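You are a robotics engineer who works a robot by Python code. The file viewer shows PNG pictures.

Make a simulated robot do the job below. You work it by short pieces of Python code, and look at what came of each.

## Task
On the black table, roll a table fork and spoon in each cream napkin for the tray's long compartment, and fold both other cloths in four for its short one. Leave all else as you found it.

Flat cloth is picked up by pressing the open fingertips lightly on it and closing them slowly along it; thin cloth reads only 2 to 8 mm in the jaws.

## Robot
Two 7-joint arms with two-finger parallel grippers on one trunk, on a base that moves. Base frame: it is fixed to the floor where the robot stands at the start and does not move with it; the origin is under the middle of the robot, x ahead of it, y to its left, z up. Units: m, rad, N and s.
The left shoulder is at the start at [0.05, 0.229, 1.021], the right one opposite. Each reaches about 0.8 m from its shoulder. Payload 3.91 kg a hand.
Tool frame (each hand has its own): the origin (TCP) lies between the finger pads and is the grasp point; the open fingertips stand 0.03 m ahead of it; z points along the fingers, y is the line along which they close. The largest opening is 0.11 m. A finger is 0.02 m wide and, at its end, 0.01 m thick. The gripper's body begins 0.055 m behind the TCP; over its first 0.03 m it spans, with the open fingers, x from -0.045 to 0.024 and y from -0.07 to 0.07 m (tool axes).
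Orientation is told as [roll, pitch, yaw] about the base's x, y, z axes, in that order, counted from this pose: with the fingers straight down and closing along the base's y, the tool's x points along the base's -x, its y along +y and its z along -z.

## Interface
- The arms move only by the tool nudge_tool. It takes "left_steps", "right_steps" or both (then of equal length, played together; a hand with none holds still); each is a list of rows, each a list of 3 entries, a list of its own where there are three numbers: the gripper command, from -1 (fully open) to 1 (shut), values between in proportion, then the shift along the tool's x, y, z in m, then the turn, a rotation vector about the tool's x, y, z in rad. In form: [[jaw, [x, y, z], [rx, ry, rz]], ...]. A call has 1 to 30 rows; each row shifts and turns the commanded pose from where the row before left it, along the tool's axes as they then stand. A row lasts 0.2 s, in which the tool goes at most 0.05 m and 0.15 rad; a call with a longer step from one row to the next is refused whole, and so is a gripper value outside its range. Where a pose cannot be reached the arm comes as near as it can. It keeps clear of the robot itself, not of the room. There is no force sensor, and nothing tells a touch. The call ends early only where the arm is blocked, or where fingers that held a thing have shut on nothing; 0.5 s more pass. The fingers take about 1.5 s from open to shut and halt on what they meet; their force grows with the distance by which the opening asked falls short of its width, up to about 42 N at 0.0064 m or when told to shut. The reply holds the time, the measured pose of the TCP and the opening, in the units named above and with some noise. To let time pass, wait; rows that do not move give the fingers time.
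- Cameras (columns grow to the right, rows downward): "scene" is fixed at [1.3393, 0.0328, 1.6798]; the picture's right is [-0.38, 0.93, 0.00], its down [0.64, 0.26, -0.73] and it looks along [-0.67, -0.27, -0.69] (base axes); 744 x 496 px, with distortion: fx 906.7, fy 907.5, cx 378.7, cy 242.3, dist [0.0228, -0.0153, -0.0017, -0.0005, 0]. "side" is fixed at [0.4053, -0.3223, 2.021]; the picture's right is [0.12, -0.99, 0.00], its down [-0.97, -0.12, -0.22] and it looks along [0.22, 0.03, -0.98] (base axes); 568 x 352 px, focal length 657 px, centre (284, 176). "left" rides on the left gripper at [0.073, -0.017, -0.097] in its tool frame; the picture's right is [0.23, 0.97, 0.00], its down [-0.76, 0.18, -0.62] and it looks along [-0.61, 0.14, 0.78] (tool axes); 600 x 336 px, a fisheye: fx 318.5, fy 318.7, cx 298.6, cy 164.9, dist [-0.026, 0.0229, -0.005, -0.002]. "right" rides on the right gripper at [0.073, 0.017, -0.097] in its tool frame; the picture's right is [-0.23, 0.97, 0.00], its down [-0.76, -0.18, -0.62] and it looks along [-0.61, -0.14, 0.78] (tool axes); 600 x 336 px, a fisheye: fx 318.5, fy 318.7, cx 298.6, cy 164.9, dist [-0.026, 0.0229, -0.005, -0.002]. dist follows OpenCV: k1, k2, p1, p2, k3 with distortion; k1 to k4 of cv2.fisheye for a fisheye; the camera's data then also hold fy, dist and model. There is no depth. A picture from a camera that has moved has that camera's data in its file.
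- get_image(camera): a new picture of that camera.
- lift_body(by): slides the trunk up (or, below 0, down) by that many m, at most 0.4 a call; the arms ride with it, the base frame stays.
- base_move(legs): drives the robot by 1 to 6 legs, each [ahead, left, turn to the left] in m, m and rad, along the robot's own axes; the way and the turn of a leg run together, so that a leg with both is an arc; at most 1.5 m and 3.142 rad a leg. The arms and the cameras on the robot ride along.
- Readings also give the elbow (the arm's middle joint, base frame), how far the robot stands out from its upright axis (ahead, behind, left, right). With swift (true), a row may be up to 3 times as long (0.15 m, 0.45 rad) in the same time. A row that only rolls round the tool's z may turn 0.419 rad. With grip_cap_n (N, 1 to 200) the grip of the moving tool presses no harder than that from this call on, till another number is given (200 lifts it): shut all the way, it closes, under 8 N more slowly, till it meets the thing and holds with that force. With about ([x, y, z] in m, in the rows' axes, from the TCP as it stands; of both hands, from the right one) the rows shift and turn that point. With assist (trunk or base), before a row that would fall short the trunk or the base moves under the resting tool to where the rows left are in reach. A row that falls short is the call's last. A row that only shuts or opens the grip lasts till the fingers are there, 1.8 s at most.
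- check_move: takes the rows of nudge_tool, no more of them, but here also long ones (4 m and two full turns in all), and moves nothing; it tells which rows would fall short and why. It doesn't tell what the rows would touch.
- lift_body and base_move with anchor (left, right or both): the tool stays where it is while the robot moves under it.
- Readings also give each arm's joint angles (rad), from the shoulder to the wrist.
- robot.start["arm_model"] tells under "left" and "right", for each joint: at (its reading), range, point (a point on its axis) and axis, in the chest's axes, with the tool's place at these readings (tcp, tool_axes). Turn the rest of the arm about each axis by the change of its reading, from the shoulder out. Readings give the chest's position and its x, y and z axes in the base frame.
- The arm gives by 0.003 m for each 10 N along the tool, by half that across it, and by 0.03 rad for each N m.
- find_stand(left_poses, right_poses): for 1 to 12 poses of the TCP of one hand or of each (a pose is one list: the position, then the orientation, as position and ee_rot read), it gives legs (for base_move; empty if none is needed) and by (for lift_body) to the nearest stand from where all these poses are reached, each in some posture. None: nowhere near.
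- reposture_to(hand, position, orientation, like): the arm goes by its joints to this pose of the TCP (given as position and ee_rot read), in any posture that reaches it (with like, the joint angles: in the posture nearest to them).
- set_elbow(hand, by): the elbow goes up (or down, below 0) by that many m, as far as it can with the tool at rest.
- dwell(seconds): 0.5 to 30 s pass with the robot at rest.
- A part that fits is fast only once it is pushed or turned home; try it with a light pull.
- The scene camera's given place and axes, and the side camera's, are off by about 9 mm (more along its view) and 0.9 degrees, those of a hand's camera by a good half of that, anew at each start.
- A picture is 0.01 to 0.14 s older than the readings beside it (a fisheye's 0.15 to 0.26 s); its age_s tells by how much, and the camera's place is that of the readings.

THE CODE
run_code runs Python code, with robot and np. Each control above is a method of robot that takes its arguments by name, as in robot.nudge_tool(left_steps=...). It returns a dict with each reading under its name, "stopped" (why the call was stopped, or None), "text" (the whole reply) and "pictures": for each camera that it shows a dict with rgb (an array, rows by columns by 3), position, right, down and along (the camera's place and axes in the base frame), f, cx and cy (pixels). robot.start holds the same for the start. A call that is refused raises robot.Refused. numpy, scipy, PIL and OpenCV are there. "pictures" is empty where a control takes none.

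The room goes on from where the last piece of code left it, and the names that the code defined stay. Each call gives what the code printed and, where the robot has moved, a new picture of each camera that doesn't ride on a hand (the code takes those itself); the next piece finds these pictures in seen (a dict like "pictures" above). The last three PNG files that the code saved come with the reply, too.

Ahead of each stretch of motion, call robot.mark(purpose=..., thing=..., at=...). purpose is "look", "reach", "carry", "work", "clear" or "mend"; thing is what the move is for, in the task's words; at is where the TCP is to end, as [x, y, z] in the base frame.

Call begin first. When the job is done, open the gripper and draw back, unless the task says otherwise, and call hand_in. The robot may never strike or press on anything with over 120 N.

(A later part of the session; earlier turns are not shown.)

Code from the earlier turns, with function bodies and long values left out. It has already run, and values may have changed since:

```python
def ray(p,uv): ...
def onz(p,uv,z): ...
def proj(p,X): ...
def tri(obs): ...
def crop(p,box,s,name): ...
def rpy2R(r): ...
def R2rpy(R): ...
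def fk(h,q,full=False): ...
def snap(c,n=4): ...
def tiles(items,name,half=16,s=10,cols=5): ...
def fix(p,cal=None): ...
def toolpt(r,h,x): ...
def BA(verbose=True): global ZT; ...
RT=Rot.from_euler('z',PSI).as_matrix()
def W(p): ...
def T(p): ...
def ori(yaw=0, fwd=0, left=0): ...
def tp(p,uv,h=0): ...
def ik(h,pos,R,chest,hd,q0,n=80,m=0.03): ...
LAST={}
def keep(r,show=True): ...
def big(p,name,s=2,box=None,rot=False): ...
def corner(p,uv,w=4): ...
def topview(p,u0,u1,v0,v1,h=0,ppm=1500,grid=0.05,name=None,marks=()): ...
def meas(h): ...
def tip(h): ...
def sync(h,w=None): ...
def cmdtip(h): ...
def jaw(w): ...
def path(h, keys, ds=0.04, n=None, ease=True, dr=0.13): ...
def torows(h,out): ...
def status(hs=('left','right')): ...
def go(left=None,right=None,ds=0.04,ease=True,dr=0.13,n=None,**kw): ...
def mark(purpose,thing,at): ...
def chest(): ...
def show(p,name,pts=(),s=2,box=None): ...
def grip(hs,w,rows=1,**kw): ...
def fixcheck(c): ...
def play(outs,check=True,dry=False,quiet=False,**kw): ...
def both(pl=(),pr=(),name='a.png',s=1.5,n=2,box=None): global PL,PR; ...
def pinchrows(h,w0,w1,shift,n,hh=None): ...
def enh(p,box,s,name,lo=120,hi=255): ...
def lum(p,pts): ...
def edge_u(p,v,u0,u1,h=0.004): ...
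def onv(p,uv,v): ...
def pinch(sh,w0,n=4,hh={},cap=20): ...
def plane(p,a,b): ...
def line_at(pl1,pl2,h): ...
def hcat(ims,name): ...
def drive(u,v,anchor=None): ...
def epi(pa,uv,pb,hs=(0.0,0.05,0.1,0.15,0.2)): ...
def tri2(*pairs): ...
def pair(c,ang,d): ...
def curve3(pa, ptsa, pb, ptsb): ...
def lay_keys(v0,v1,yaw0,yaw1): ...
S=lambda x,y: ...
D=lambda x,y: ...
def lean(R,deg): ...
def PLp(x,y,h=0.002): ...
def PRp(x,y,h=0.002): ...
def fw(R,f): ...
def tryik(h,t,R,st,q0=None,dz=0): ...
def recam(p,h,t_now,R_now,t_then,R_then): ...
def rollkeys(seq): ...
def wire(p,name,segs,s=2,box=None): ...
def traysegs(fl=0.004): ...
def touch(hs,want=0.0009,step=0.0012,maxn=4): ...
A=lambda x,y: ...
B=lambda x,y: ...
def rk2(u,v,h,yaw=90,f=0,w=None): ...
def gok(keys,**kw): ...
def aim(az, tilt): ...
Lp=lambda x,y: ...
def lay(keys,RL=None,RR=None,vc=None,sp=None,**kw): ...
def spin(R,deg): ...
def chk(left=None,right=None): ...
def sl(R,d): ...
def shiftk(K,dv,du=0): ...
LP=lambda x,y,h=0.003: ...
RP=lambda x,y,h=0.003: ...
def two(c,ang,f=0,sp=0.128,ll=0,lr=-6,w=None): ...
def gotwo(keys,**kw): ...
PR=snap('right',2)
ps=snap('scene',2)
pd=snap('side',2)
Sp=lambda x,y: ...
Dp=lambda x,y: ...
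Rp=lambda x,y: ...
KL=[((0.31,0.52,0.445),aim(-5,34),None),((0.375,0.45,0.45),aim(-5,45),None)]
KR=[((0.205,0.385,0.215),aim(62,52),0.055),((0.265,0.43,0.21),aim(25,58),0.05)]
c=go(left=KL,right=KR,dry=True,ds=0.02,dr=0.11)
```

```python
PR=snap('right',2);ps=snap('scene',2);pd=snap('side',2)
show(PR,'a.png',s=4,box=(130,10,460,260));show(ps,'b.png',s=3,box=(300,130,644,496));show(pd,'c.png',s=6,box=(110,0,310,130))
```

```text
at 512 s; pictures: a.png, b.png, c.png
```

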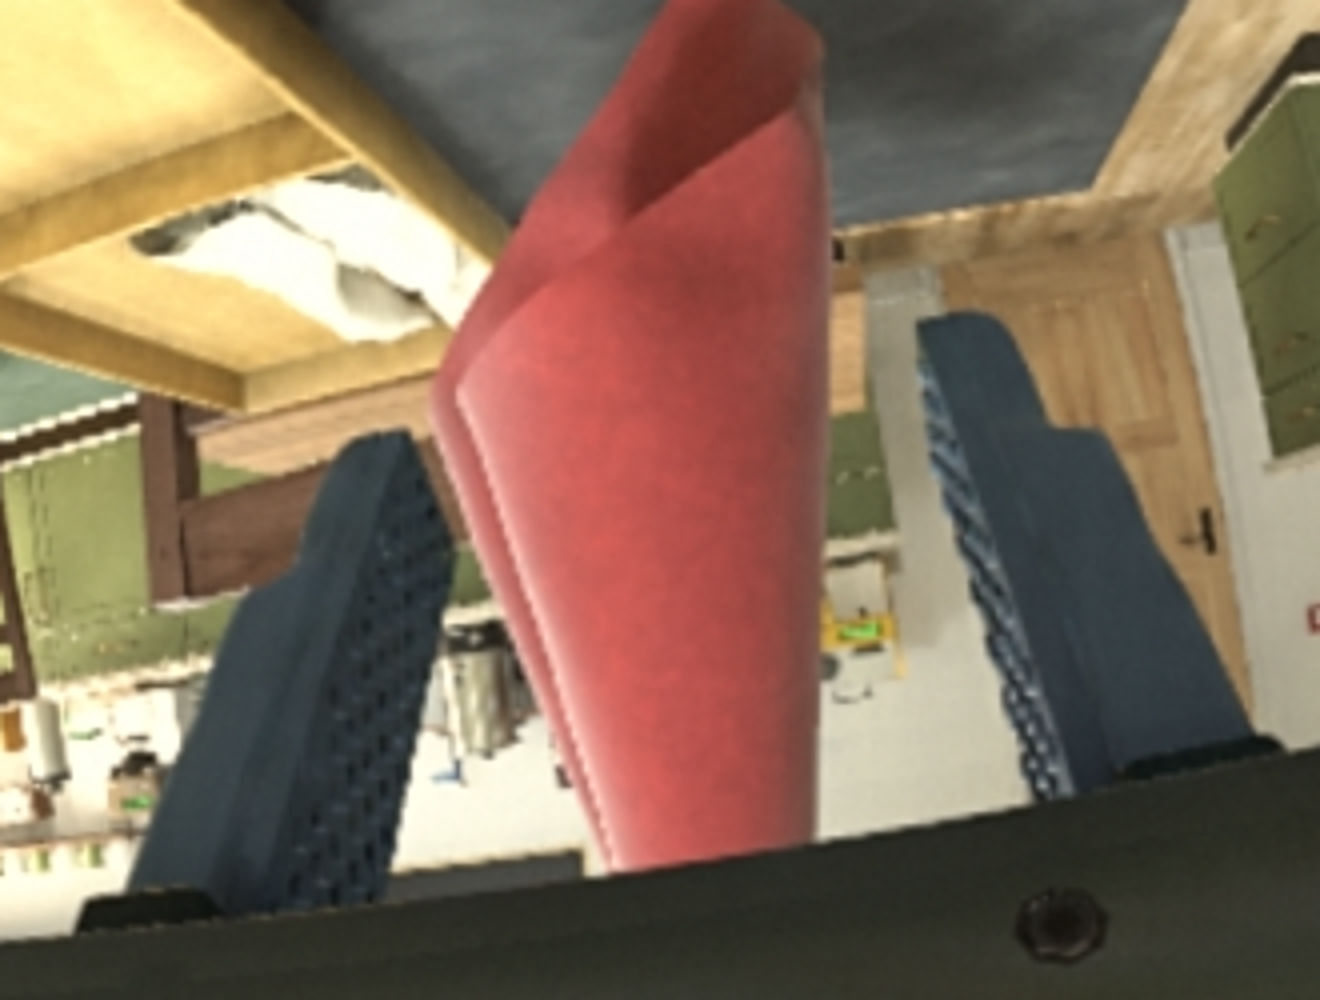

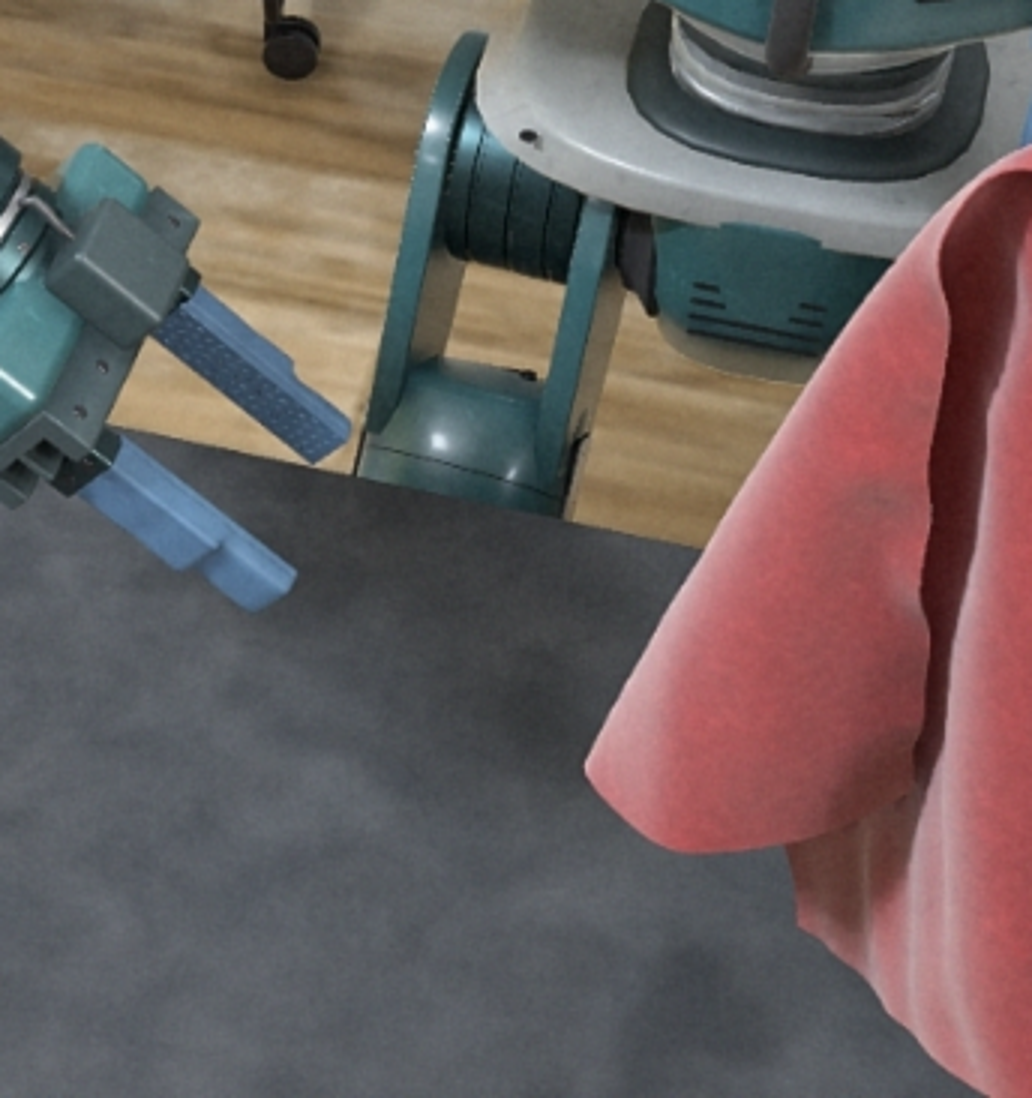

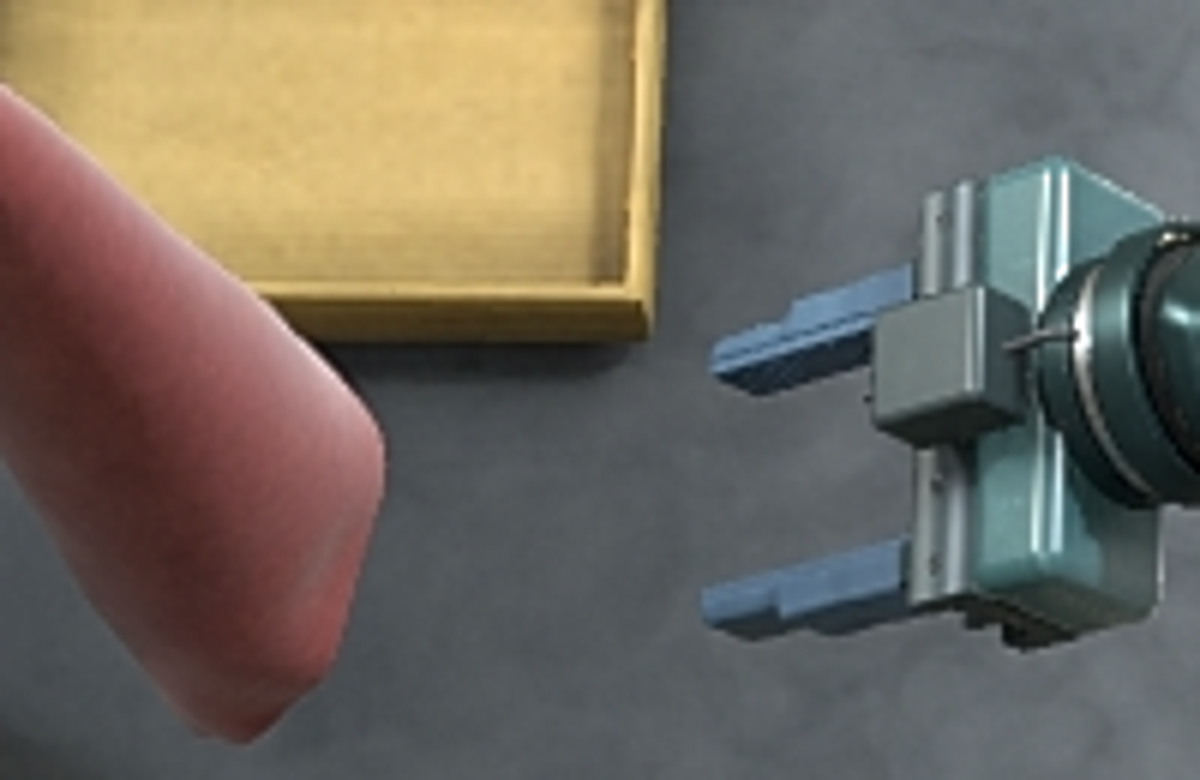

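```python
KL=[((0.325,0.52,0.445),aim(-5,36),None),((0.39,0.465,0.45),aim(-5,48),None)]
KR=[((0.235,0.40,0.205),aim(62,46),0.055),((0.285,0.455,0.20),aim(25,56),0.05)]
c=go(left=KL,right=KR,dry=True,ds=0.02,dr=0.11)
if fixcheck(c):
    go(left=KL,right=KR,ds=0.02,dr=0.11)
    keep(robot.dwell(seconds=1.0),False)
    PR=snap('right',2);ps=snap('scene',2);pd=snap('side',2)
    show(PR,'a.png',s=4,box=(130,10,460,260));show(ps,'b.png',s=3,box=(300,130,644,496));show(pd,'c.png',s=6,box=(110,0,310,130))
```

```text
12 every row is in reach
t 514.9 rows 12
left tip [0.3901 0.4657 0.4505] meas-cmd mm [0.1 0.7 0.5] rot [-0.001 -0.001  0.   ] w 0.0017 q [2.293, 0.178, -1.714, 1.395, 1.508, -1.33, 1.171]
right tip [0.2849 0.456  0.2006] meas-cmd mm [-0.1  1.   0.6] rot [-0.002  0.001  0.004] w 0.0502 q [1.279, 0.668, -1.37, 2.342, 0.513, -1.365, 1.213]
at 520 s; pictures: scene, side, a.png, b.png, c.png
```

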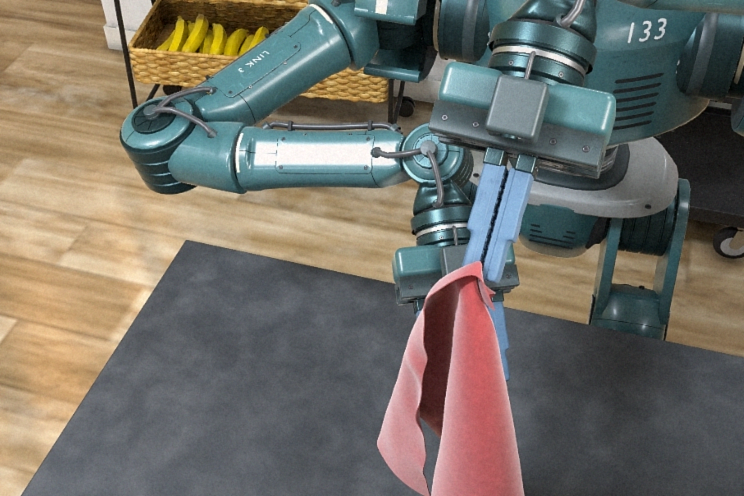

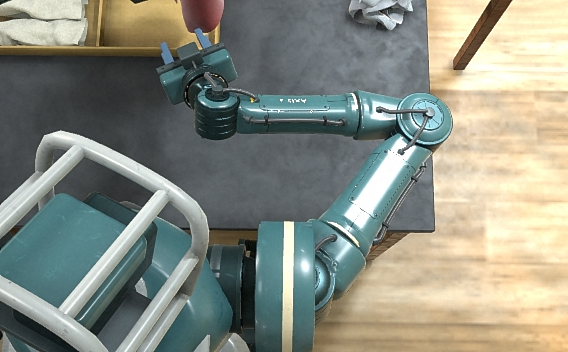

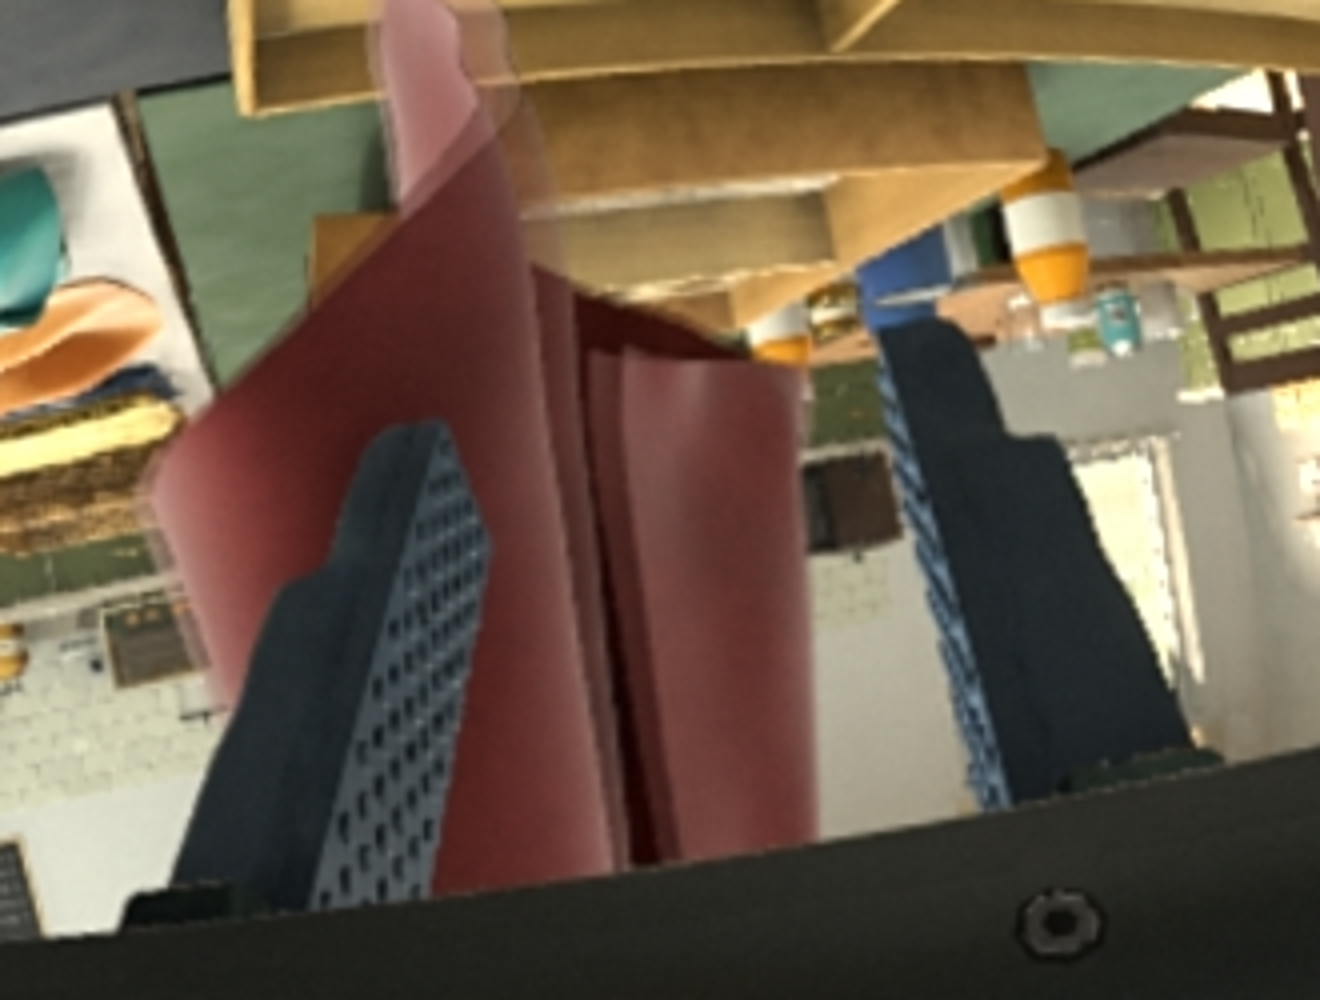

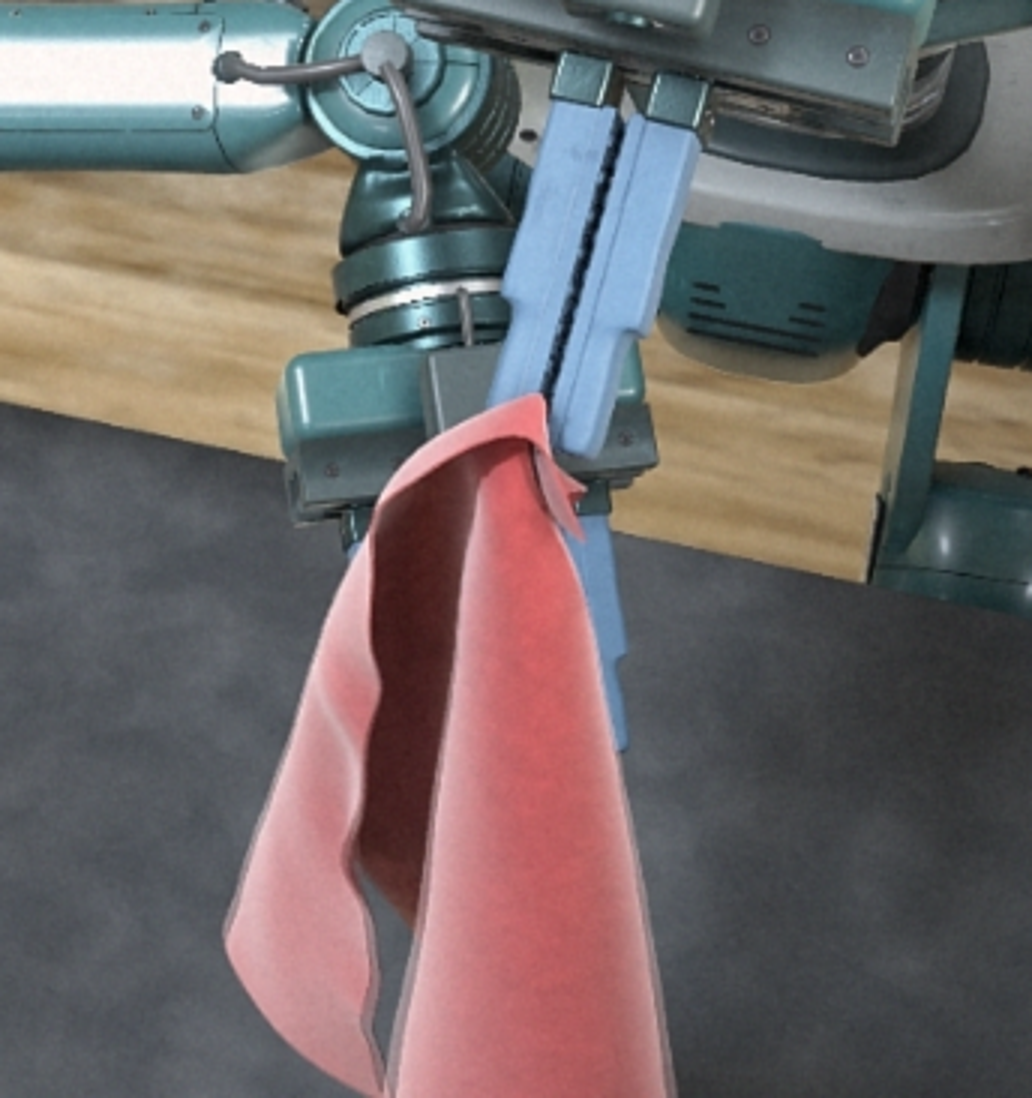

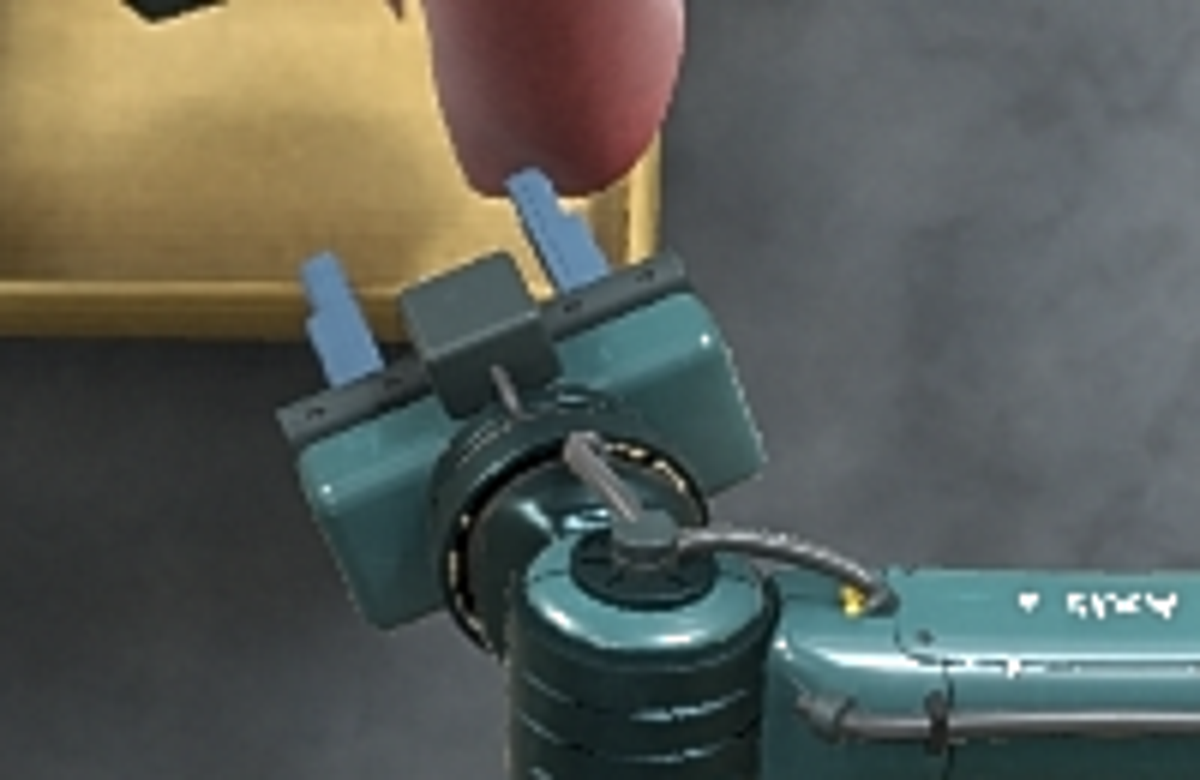

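```python
PR=snap('right',1);pd=snap('side',2);PR2=snap('right',1)
show(PR,'a.png',s=4,box=(130,10,460,260));show(PR2,'b.png',s=4,box=(130,10,460,260));show(pd,'c.png',s=10,box=(130,0,250,70))
```

```text
at 520 s; pictures: a.png, b.png, c.png
```

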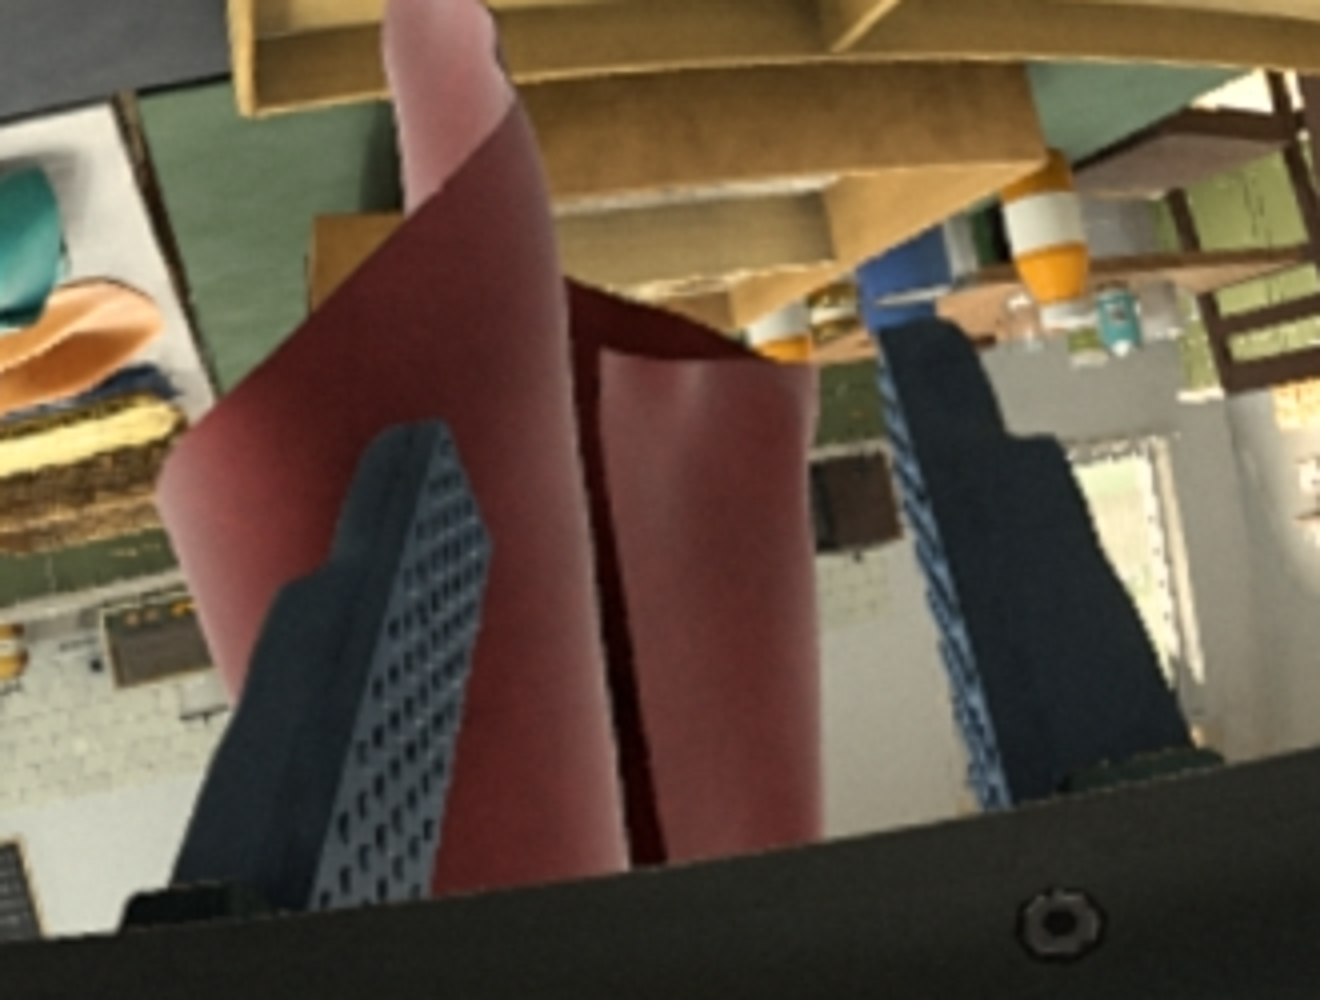

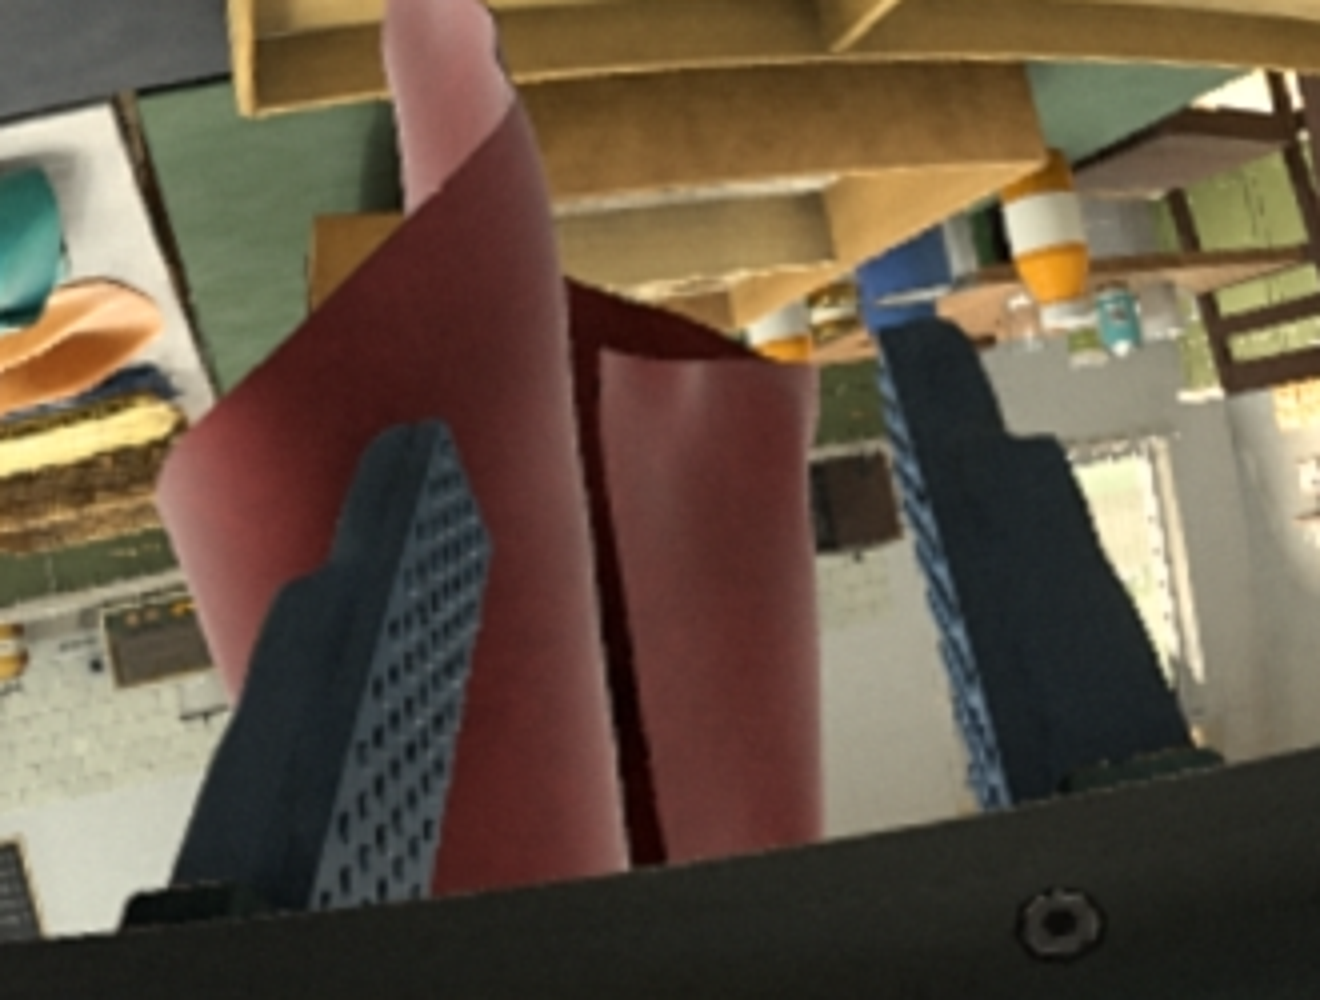

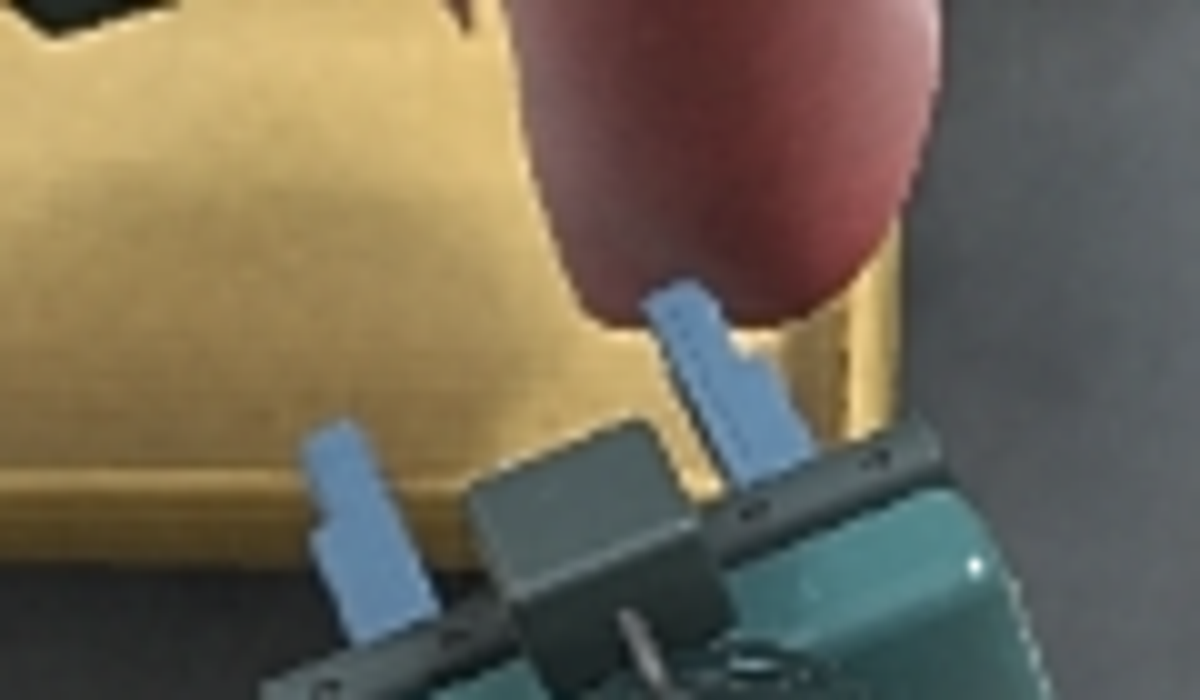

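```python
F=tri2((PR,Rp(601,348)),(pd,(130+46.8,3.7)));print(F)
print('cam',T(np.array(PR['position'])))
for h in (0.12,0.15,0.17): print('cone left edge',h,tp(pd,(130+51,2),h),tp(pd,(130+54,18),h),tp(pd,(130+59,32),h))
PL=snap('left',2);show(PL,'a.png',[F[0]],s=2.2)
def onplane(p,px,axis,val):
    a=tp(p,px,0.0)[0];c=T(np.array(fix(p)['position']));d=a-c;return c+d*(val-c[axis])/d[axis]
for u in (0.38,0.39,0.40): print('hem',u,onplane(PR,Rp(602,430),0,u),onplane(PR,Rp(625,620),0,u),'bottom',onplane(PR,Rp(680,360),0,u+0.02))
for u in (0.36,0.38): print('cone',u,onplane(PR,Rp(572,350),0,u),onplane(PR,Rp(585,520),0,u))
```

```text
(array([0.3643, 0.4704, 0.1754]), [0.0016, 0.0016])
cam [0.1451 0.4099 0.2112]
cone left edge 0.12 [[0.3962 0.4719 0.12  ]] [[0.3649 0.465  0.12  ]] [[0.3377 0.4548 0.12  ]]
cone left edge 0.15 [[0.3809 0.4664 0.15  ]] [[0.3504 0.4598 0.15  ]] [[0.324  0.4498 0.15  ]]
cone left edge 0.17 [[0.3707 0.4628 0.17  ]] [[0.3407 0.4562 0.17  ]] [[0.3148 0.4465 0.17  ]]
hem 0.38 [0.38   0.4736 0.1888] [0.38   0.4711 0.2257] bottom [0.4    0.4989 0.1746]
hem 0.39 [0.39   0.4763 0.1879] [0.39   0.4737 0.2263] bottom [0.41   0.5024 0.1732]
hem 0.4 [0.4   0.479 0.187] [0.4    0.4763 0.2269] bottom [0.42   0.5059 0.1718]
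cone 0.36 [0.36   0.4655 0.1756] [0.36   0.4622 0.2058]
cone 0.38 [0.38   0.4707 0.1724] [0.38   0.467  0.2054]
at 520 s; pictures: a.png
```

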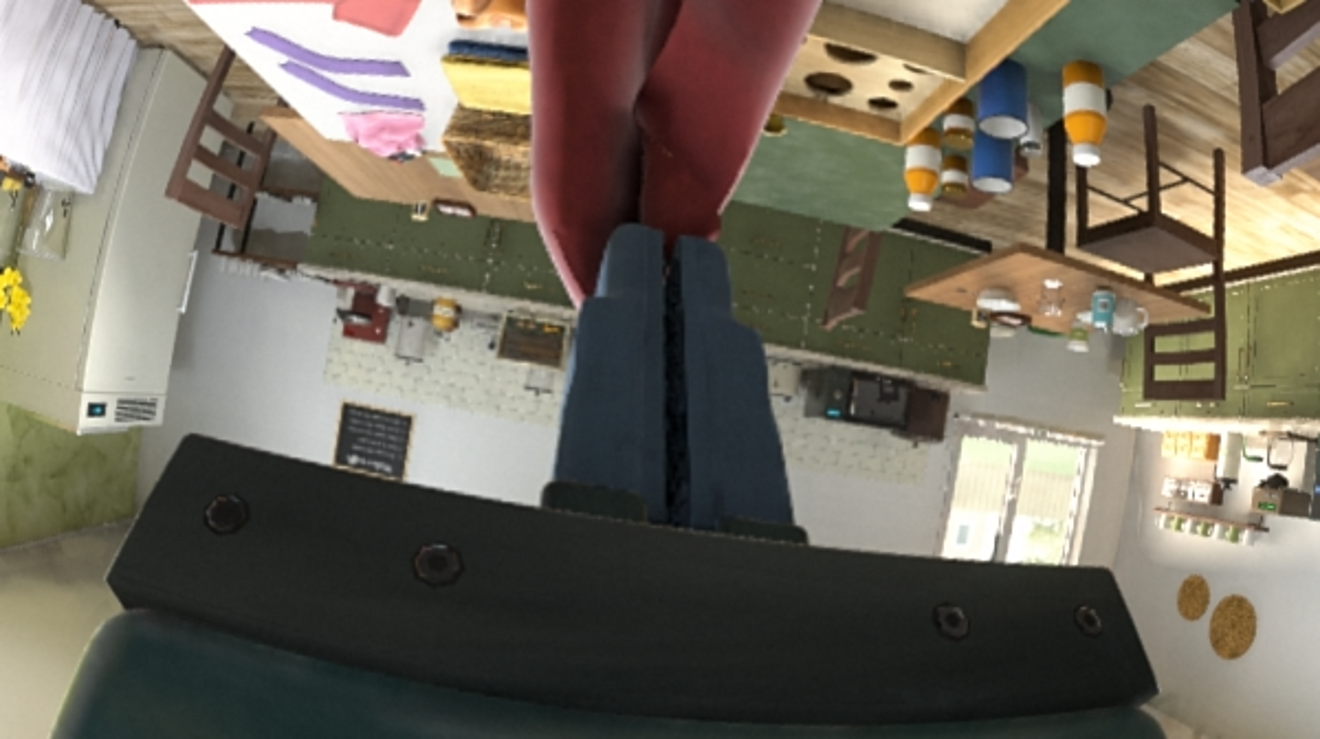

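```python
Rg=aim(14,68);dirv=RT.T@Rg[:,2]
G=np.array([0.381,0.485,0.181])
KR=[(G-0.042*dirv,Rg,0.028)]
c=go(right=KR,dry=True,ds=0.025)
if fixcheck(c):
    go(right=KR,ds=0.025)
    PR=snap('right',1);pd=snap('side',2)
    show(PR,'a.png',[G,F[0]],s=4,box=(130,10,460,260));show(pd,'c.png',[G,F[0]],s=10,box=(130,0,250,70))
```

```text
4 every row is in reach
t 520.8 rows 4
right tip [0.3427 0.4761 0.1968] meas-cmd mm [-0.5  0.5  0.1] rot [-0.001  0.002 -0.003] w 0.0304 q [1.211, 0.497, -1.454, 2.15, 0.113, -1.433, 1.381]
at 523 s; pictures: scene, side, a.png, c.png
```

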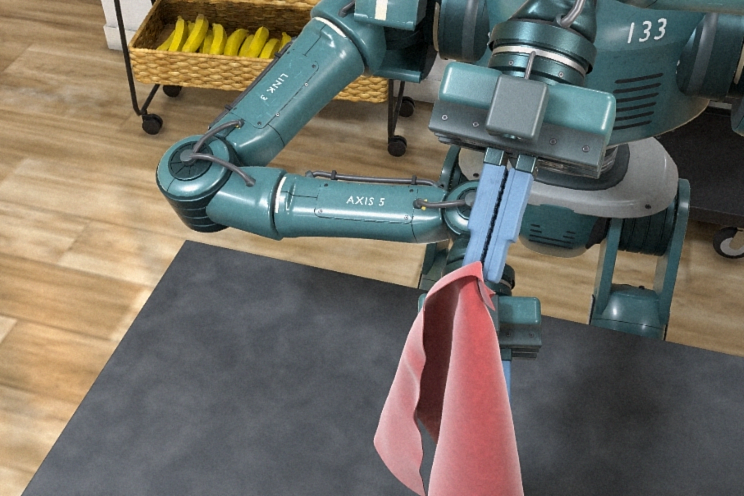

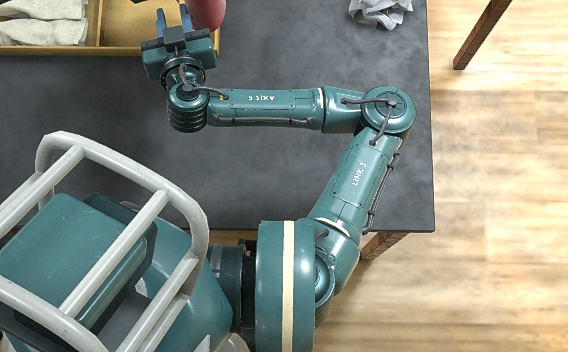

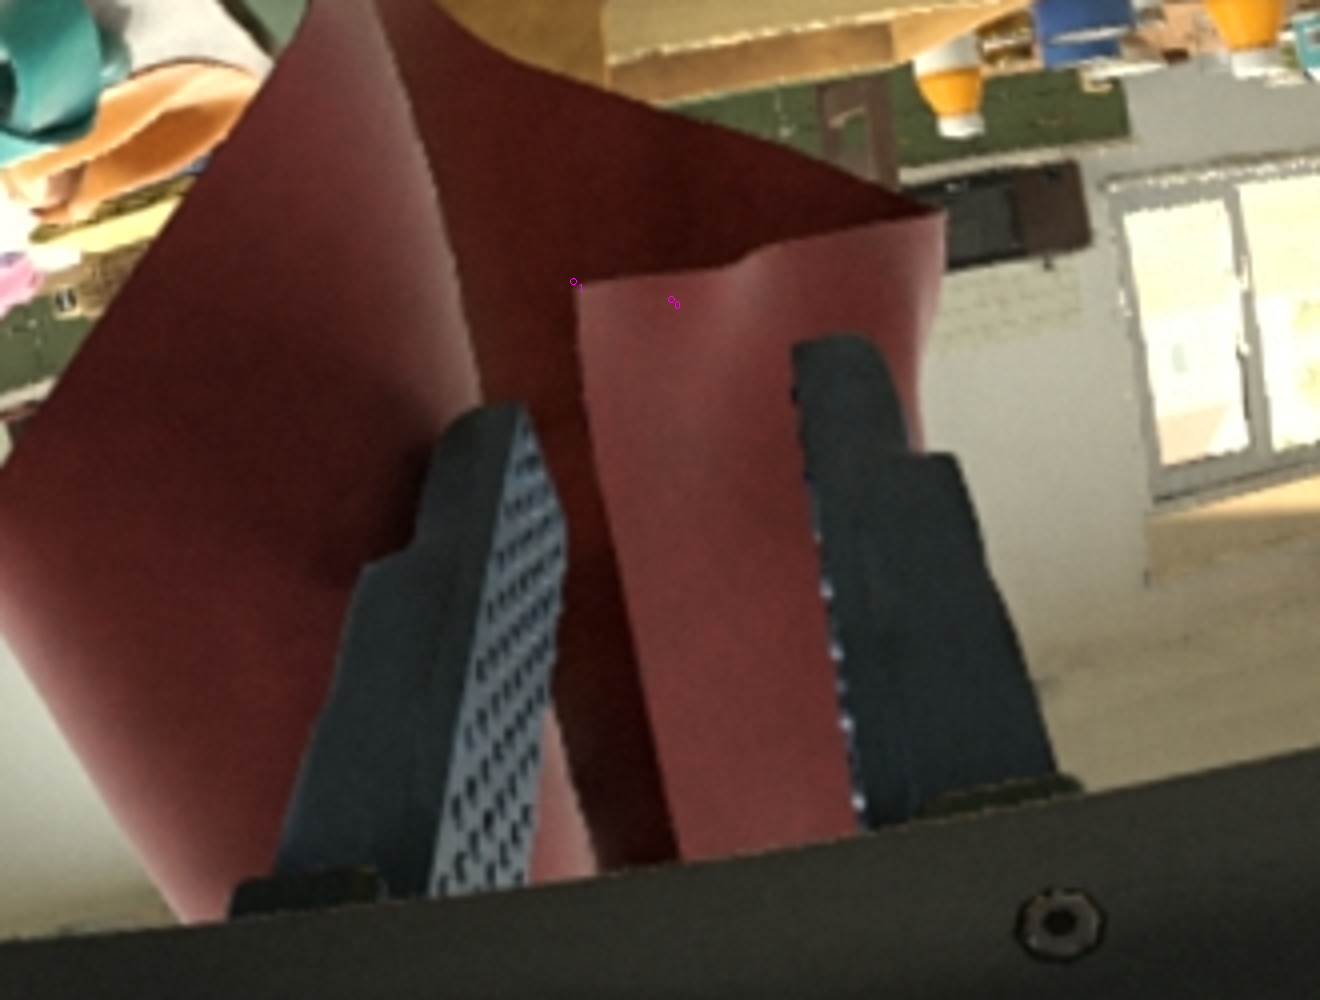

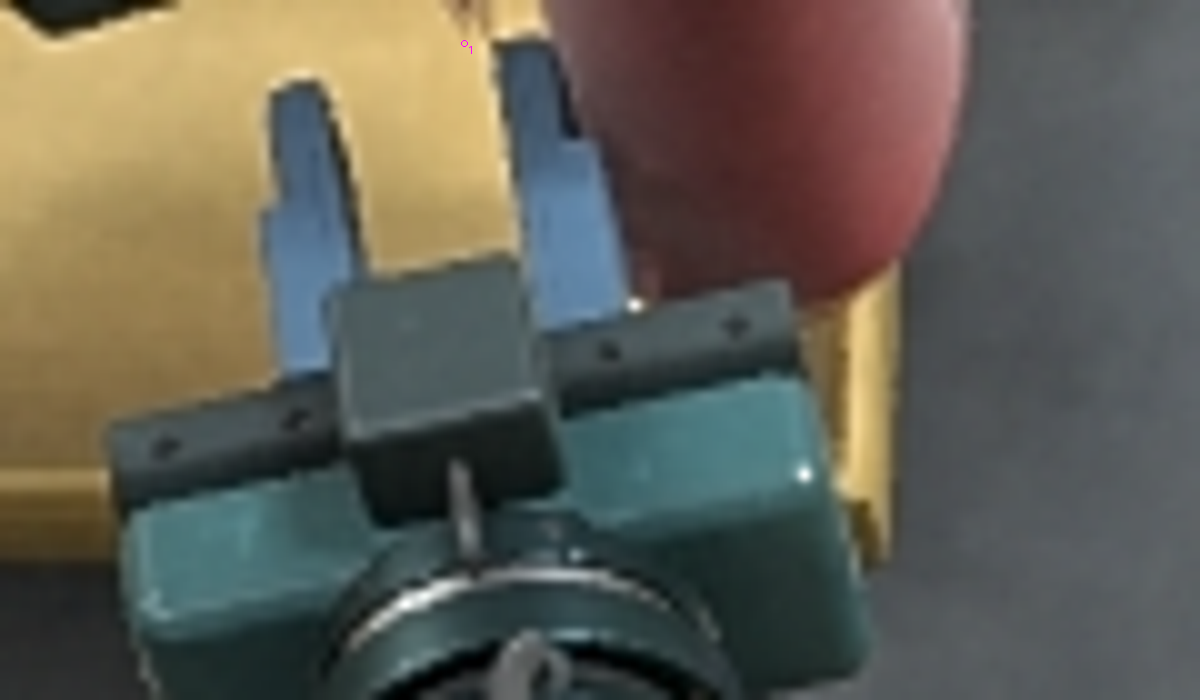

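```python
G=np.array([0.382,0.483,0.181])
go(right=[(G,Rg,0.028)],n=4,quiet=True)
PR=snap('right',1);show(PR,'a.png',s=4,box=(130,10,460,260))
```

```text
at 525 s; pictures: scene, side, a.png
```

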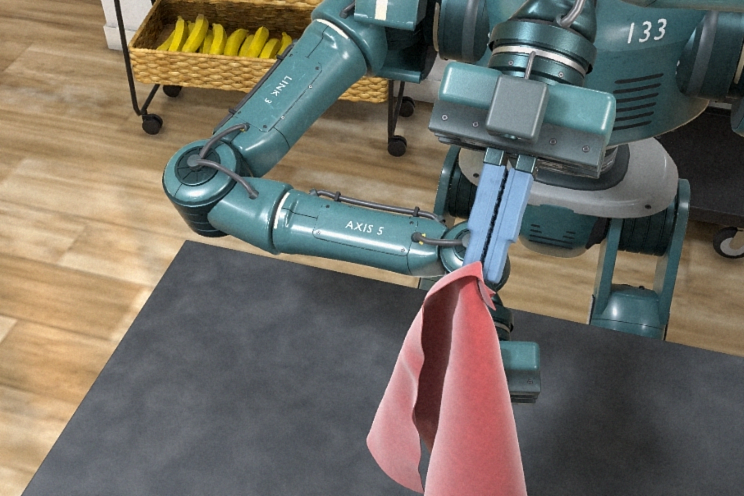

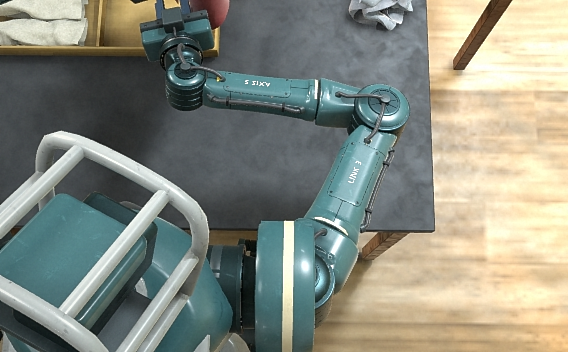

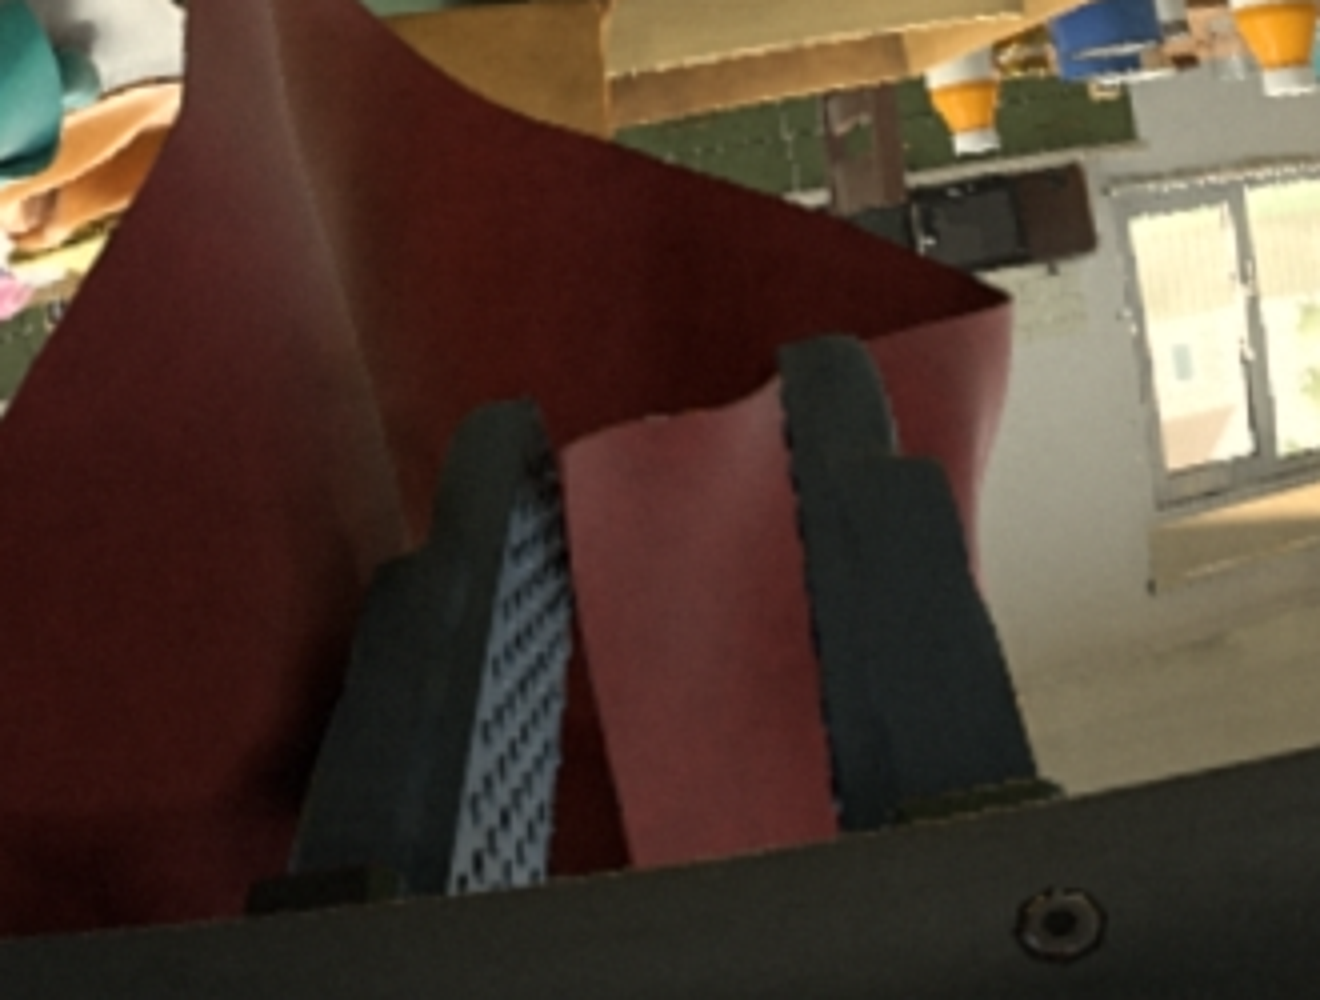

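```python
def intool(h,P):
    p,R=meas(h);return R.T@(W(np.array(P))-p)-[0,0,0.03]
for u in (0.36,0.365,0.37,0.375,0.38):
    P=onplane(PR,Rp(562,452),0,u);print(P,intool('right',P))
pd=snap('side',3);show(pd,'c.png',s=10,box=(130,0,250,70));PL=snap('left',2);show(PL,'a.png',s=2.2)
```

```text
[0.36   0.4699 0.1763] [ 0.0131 -0.008  -0.021 ]
[0.365  0.47   0.1769] [ 0.0107 -0.009  -0.0167]
[0.37   0.4702 0.1776] [ 0.0083 -0.0101 -0.0124]
[0.375  0.4704 0.1782] [ 0.0058 -0.0111 -0.0081]
[0.38   0.4706 0.1788] [ 0.0034 -0.0121 -0.0038]
at 525 s; pictures: c.png, a.png
```

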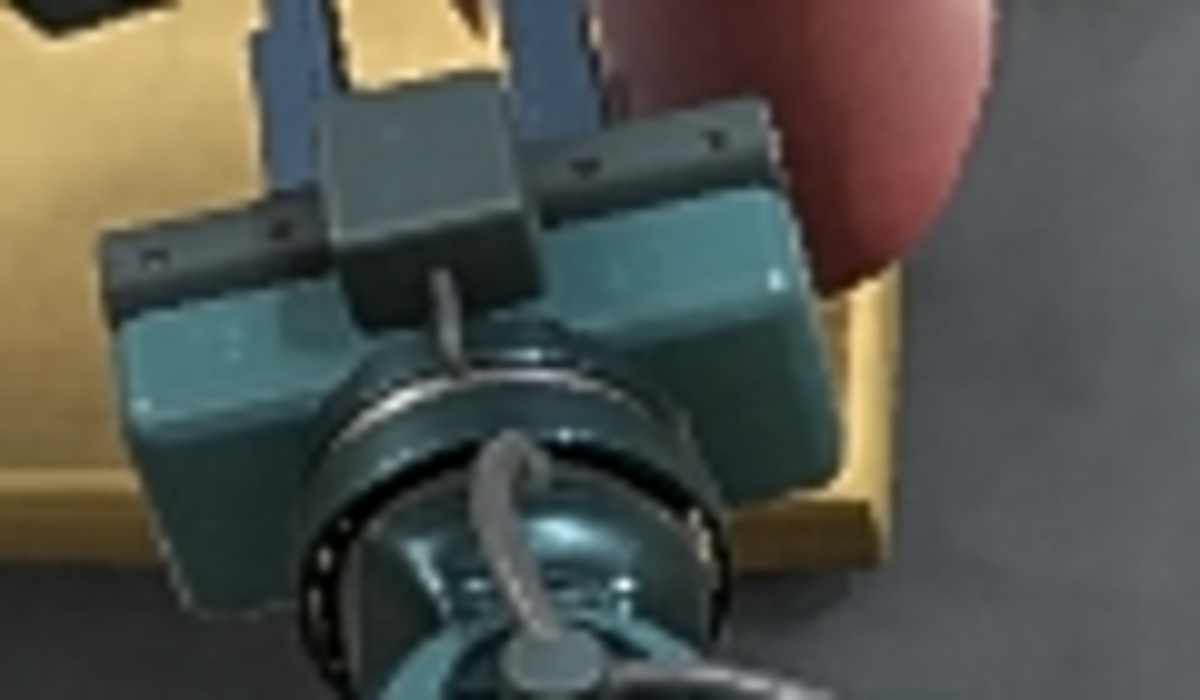

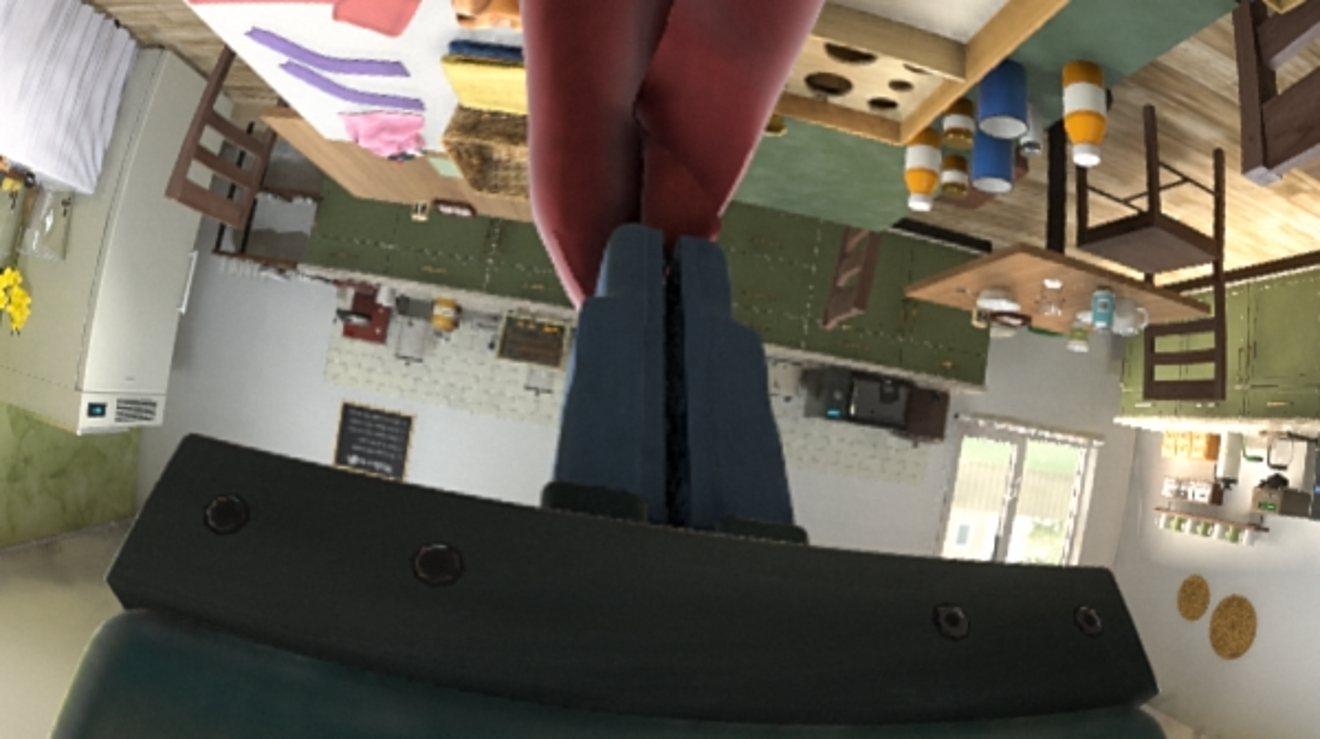

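```python
play({'right':pinchrows('right',0.028,0.0,(0.004,-0.007,0),4)},grip_cap_n=20)
print(LAST['right_grip_width'])
KL=[((0.35,0.53,0.43),aim(-3,36),None),((0.31,0.59,0.38),aim(0,24),None),((0.28,0.625,0.325),aim(0,14),None)]
KR=[((0.33,0.43,0.21),aim(40,52),None),((0.295,0.385,0.26),aim(68,30),None),((0.28,0.37,0.32),aim(90,8),None)]
for a,b in zip(KL,KR): print(np.linalg.norm(np.array(a[0])-b[0]))
c=go(left=KL,right=KR,dry=True,ds=0.035,dr=0.12)
PR=snap('right',1);show(PR,'a.png',s=4,box=(130,10,460,260))
```

```text
t 526.0 rows 4
right tip [0.3864 0.4767 0.1812] meas-cmd mm [0.4 0.7 0.2] rot [ 0.    -0.    -0.001] w 0.0026 q [1.215, 0.487, -1.459, 1.99, 0.115, -1.281, 1.368]
0.0026
0.24248711305964282
0.23801260470823804
0.255049014897137
16 every row is in reach
at 527 s; pictures: scene, side, a.png
```

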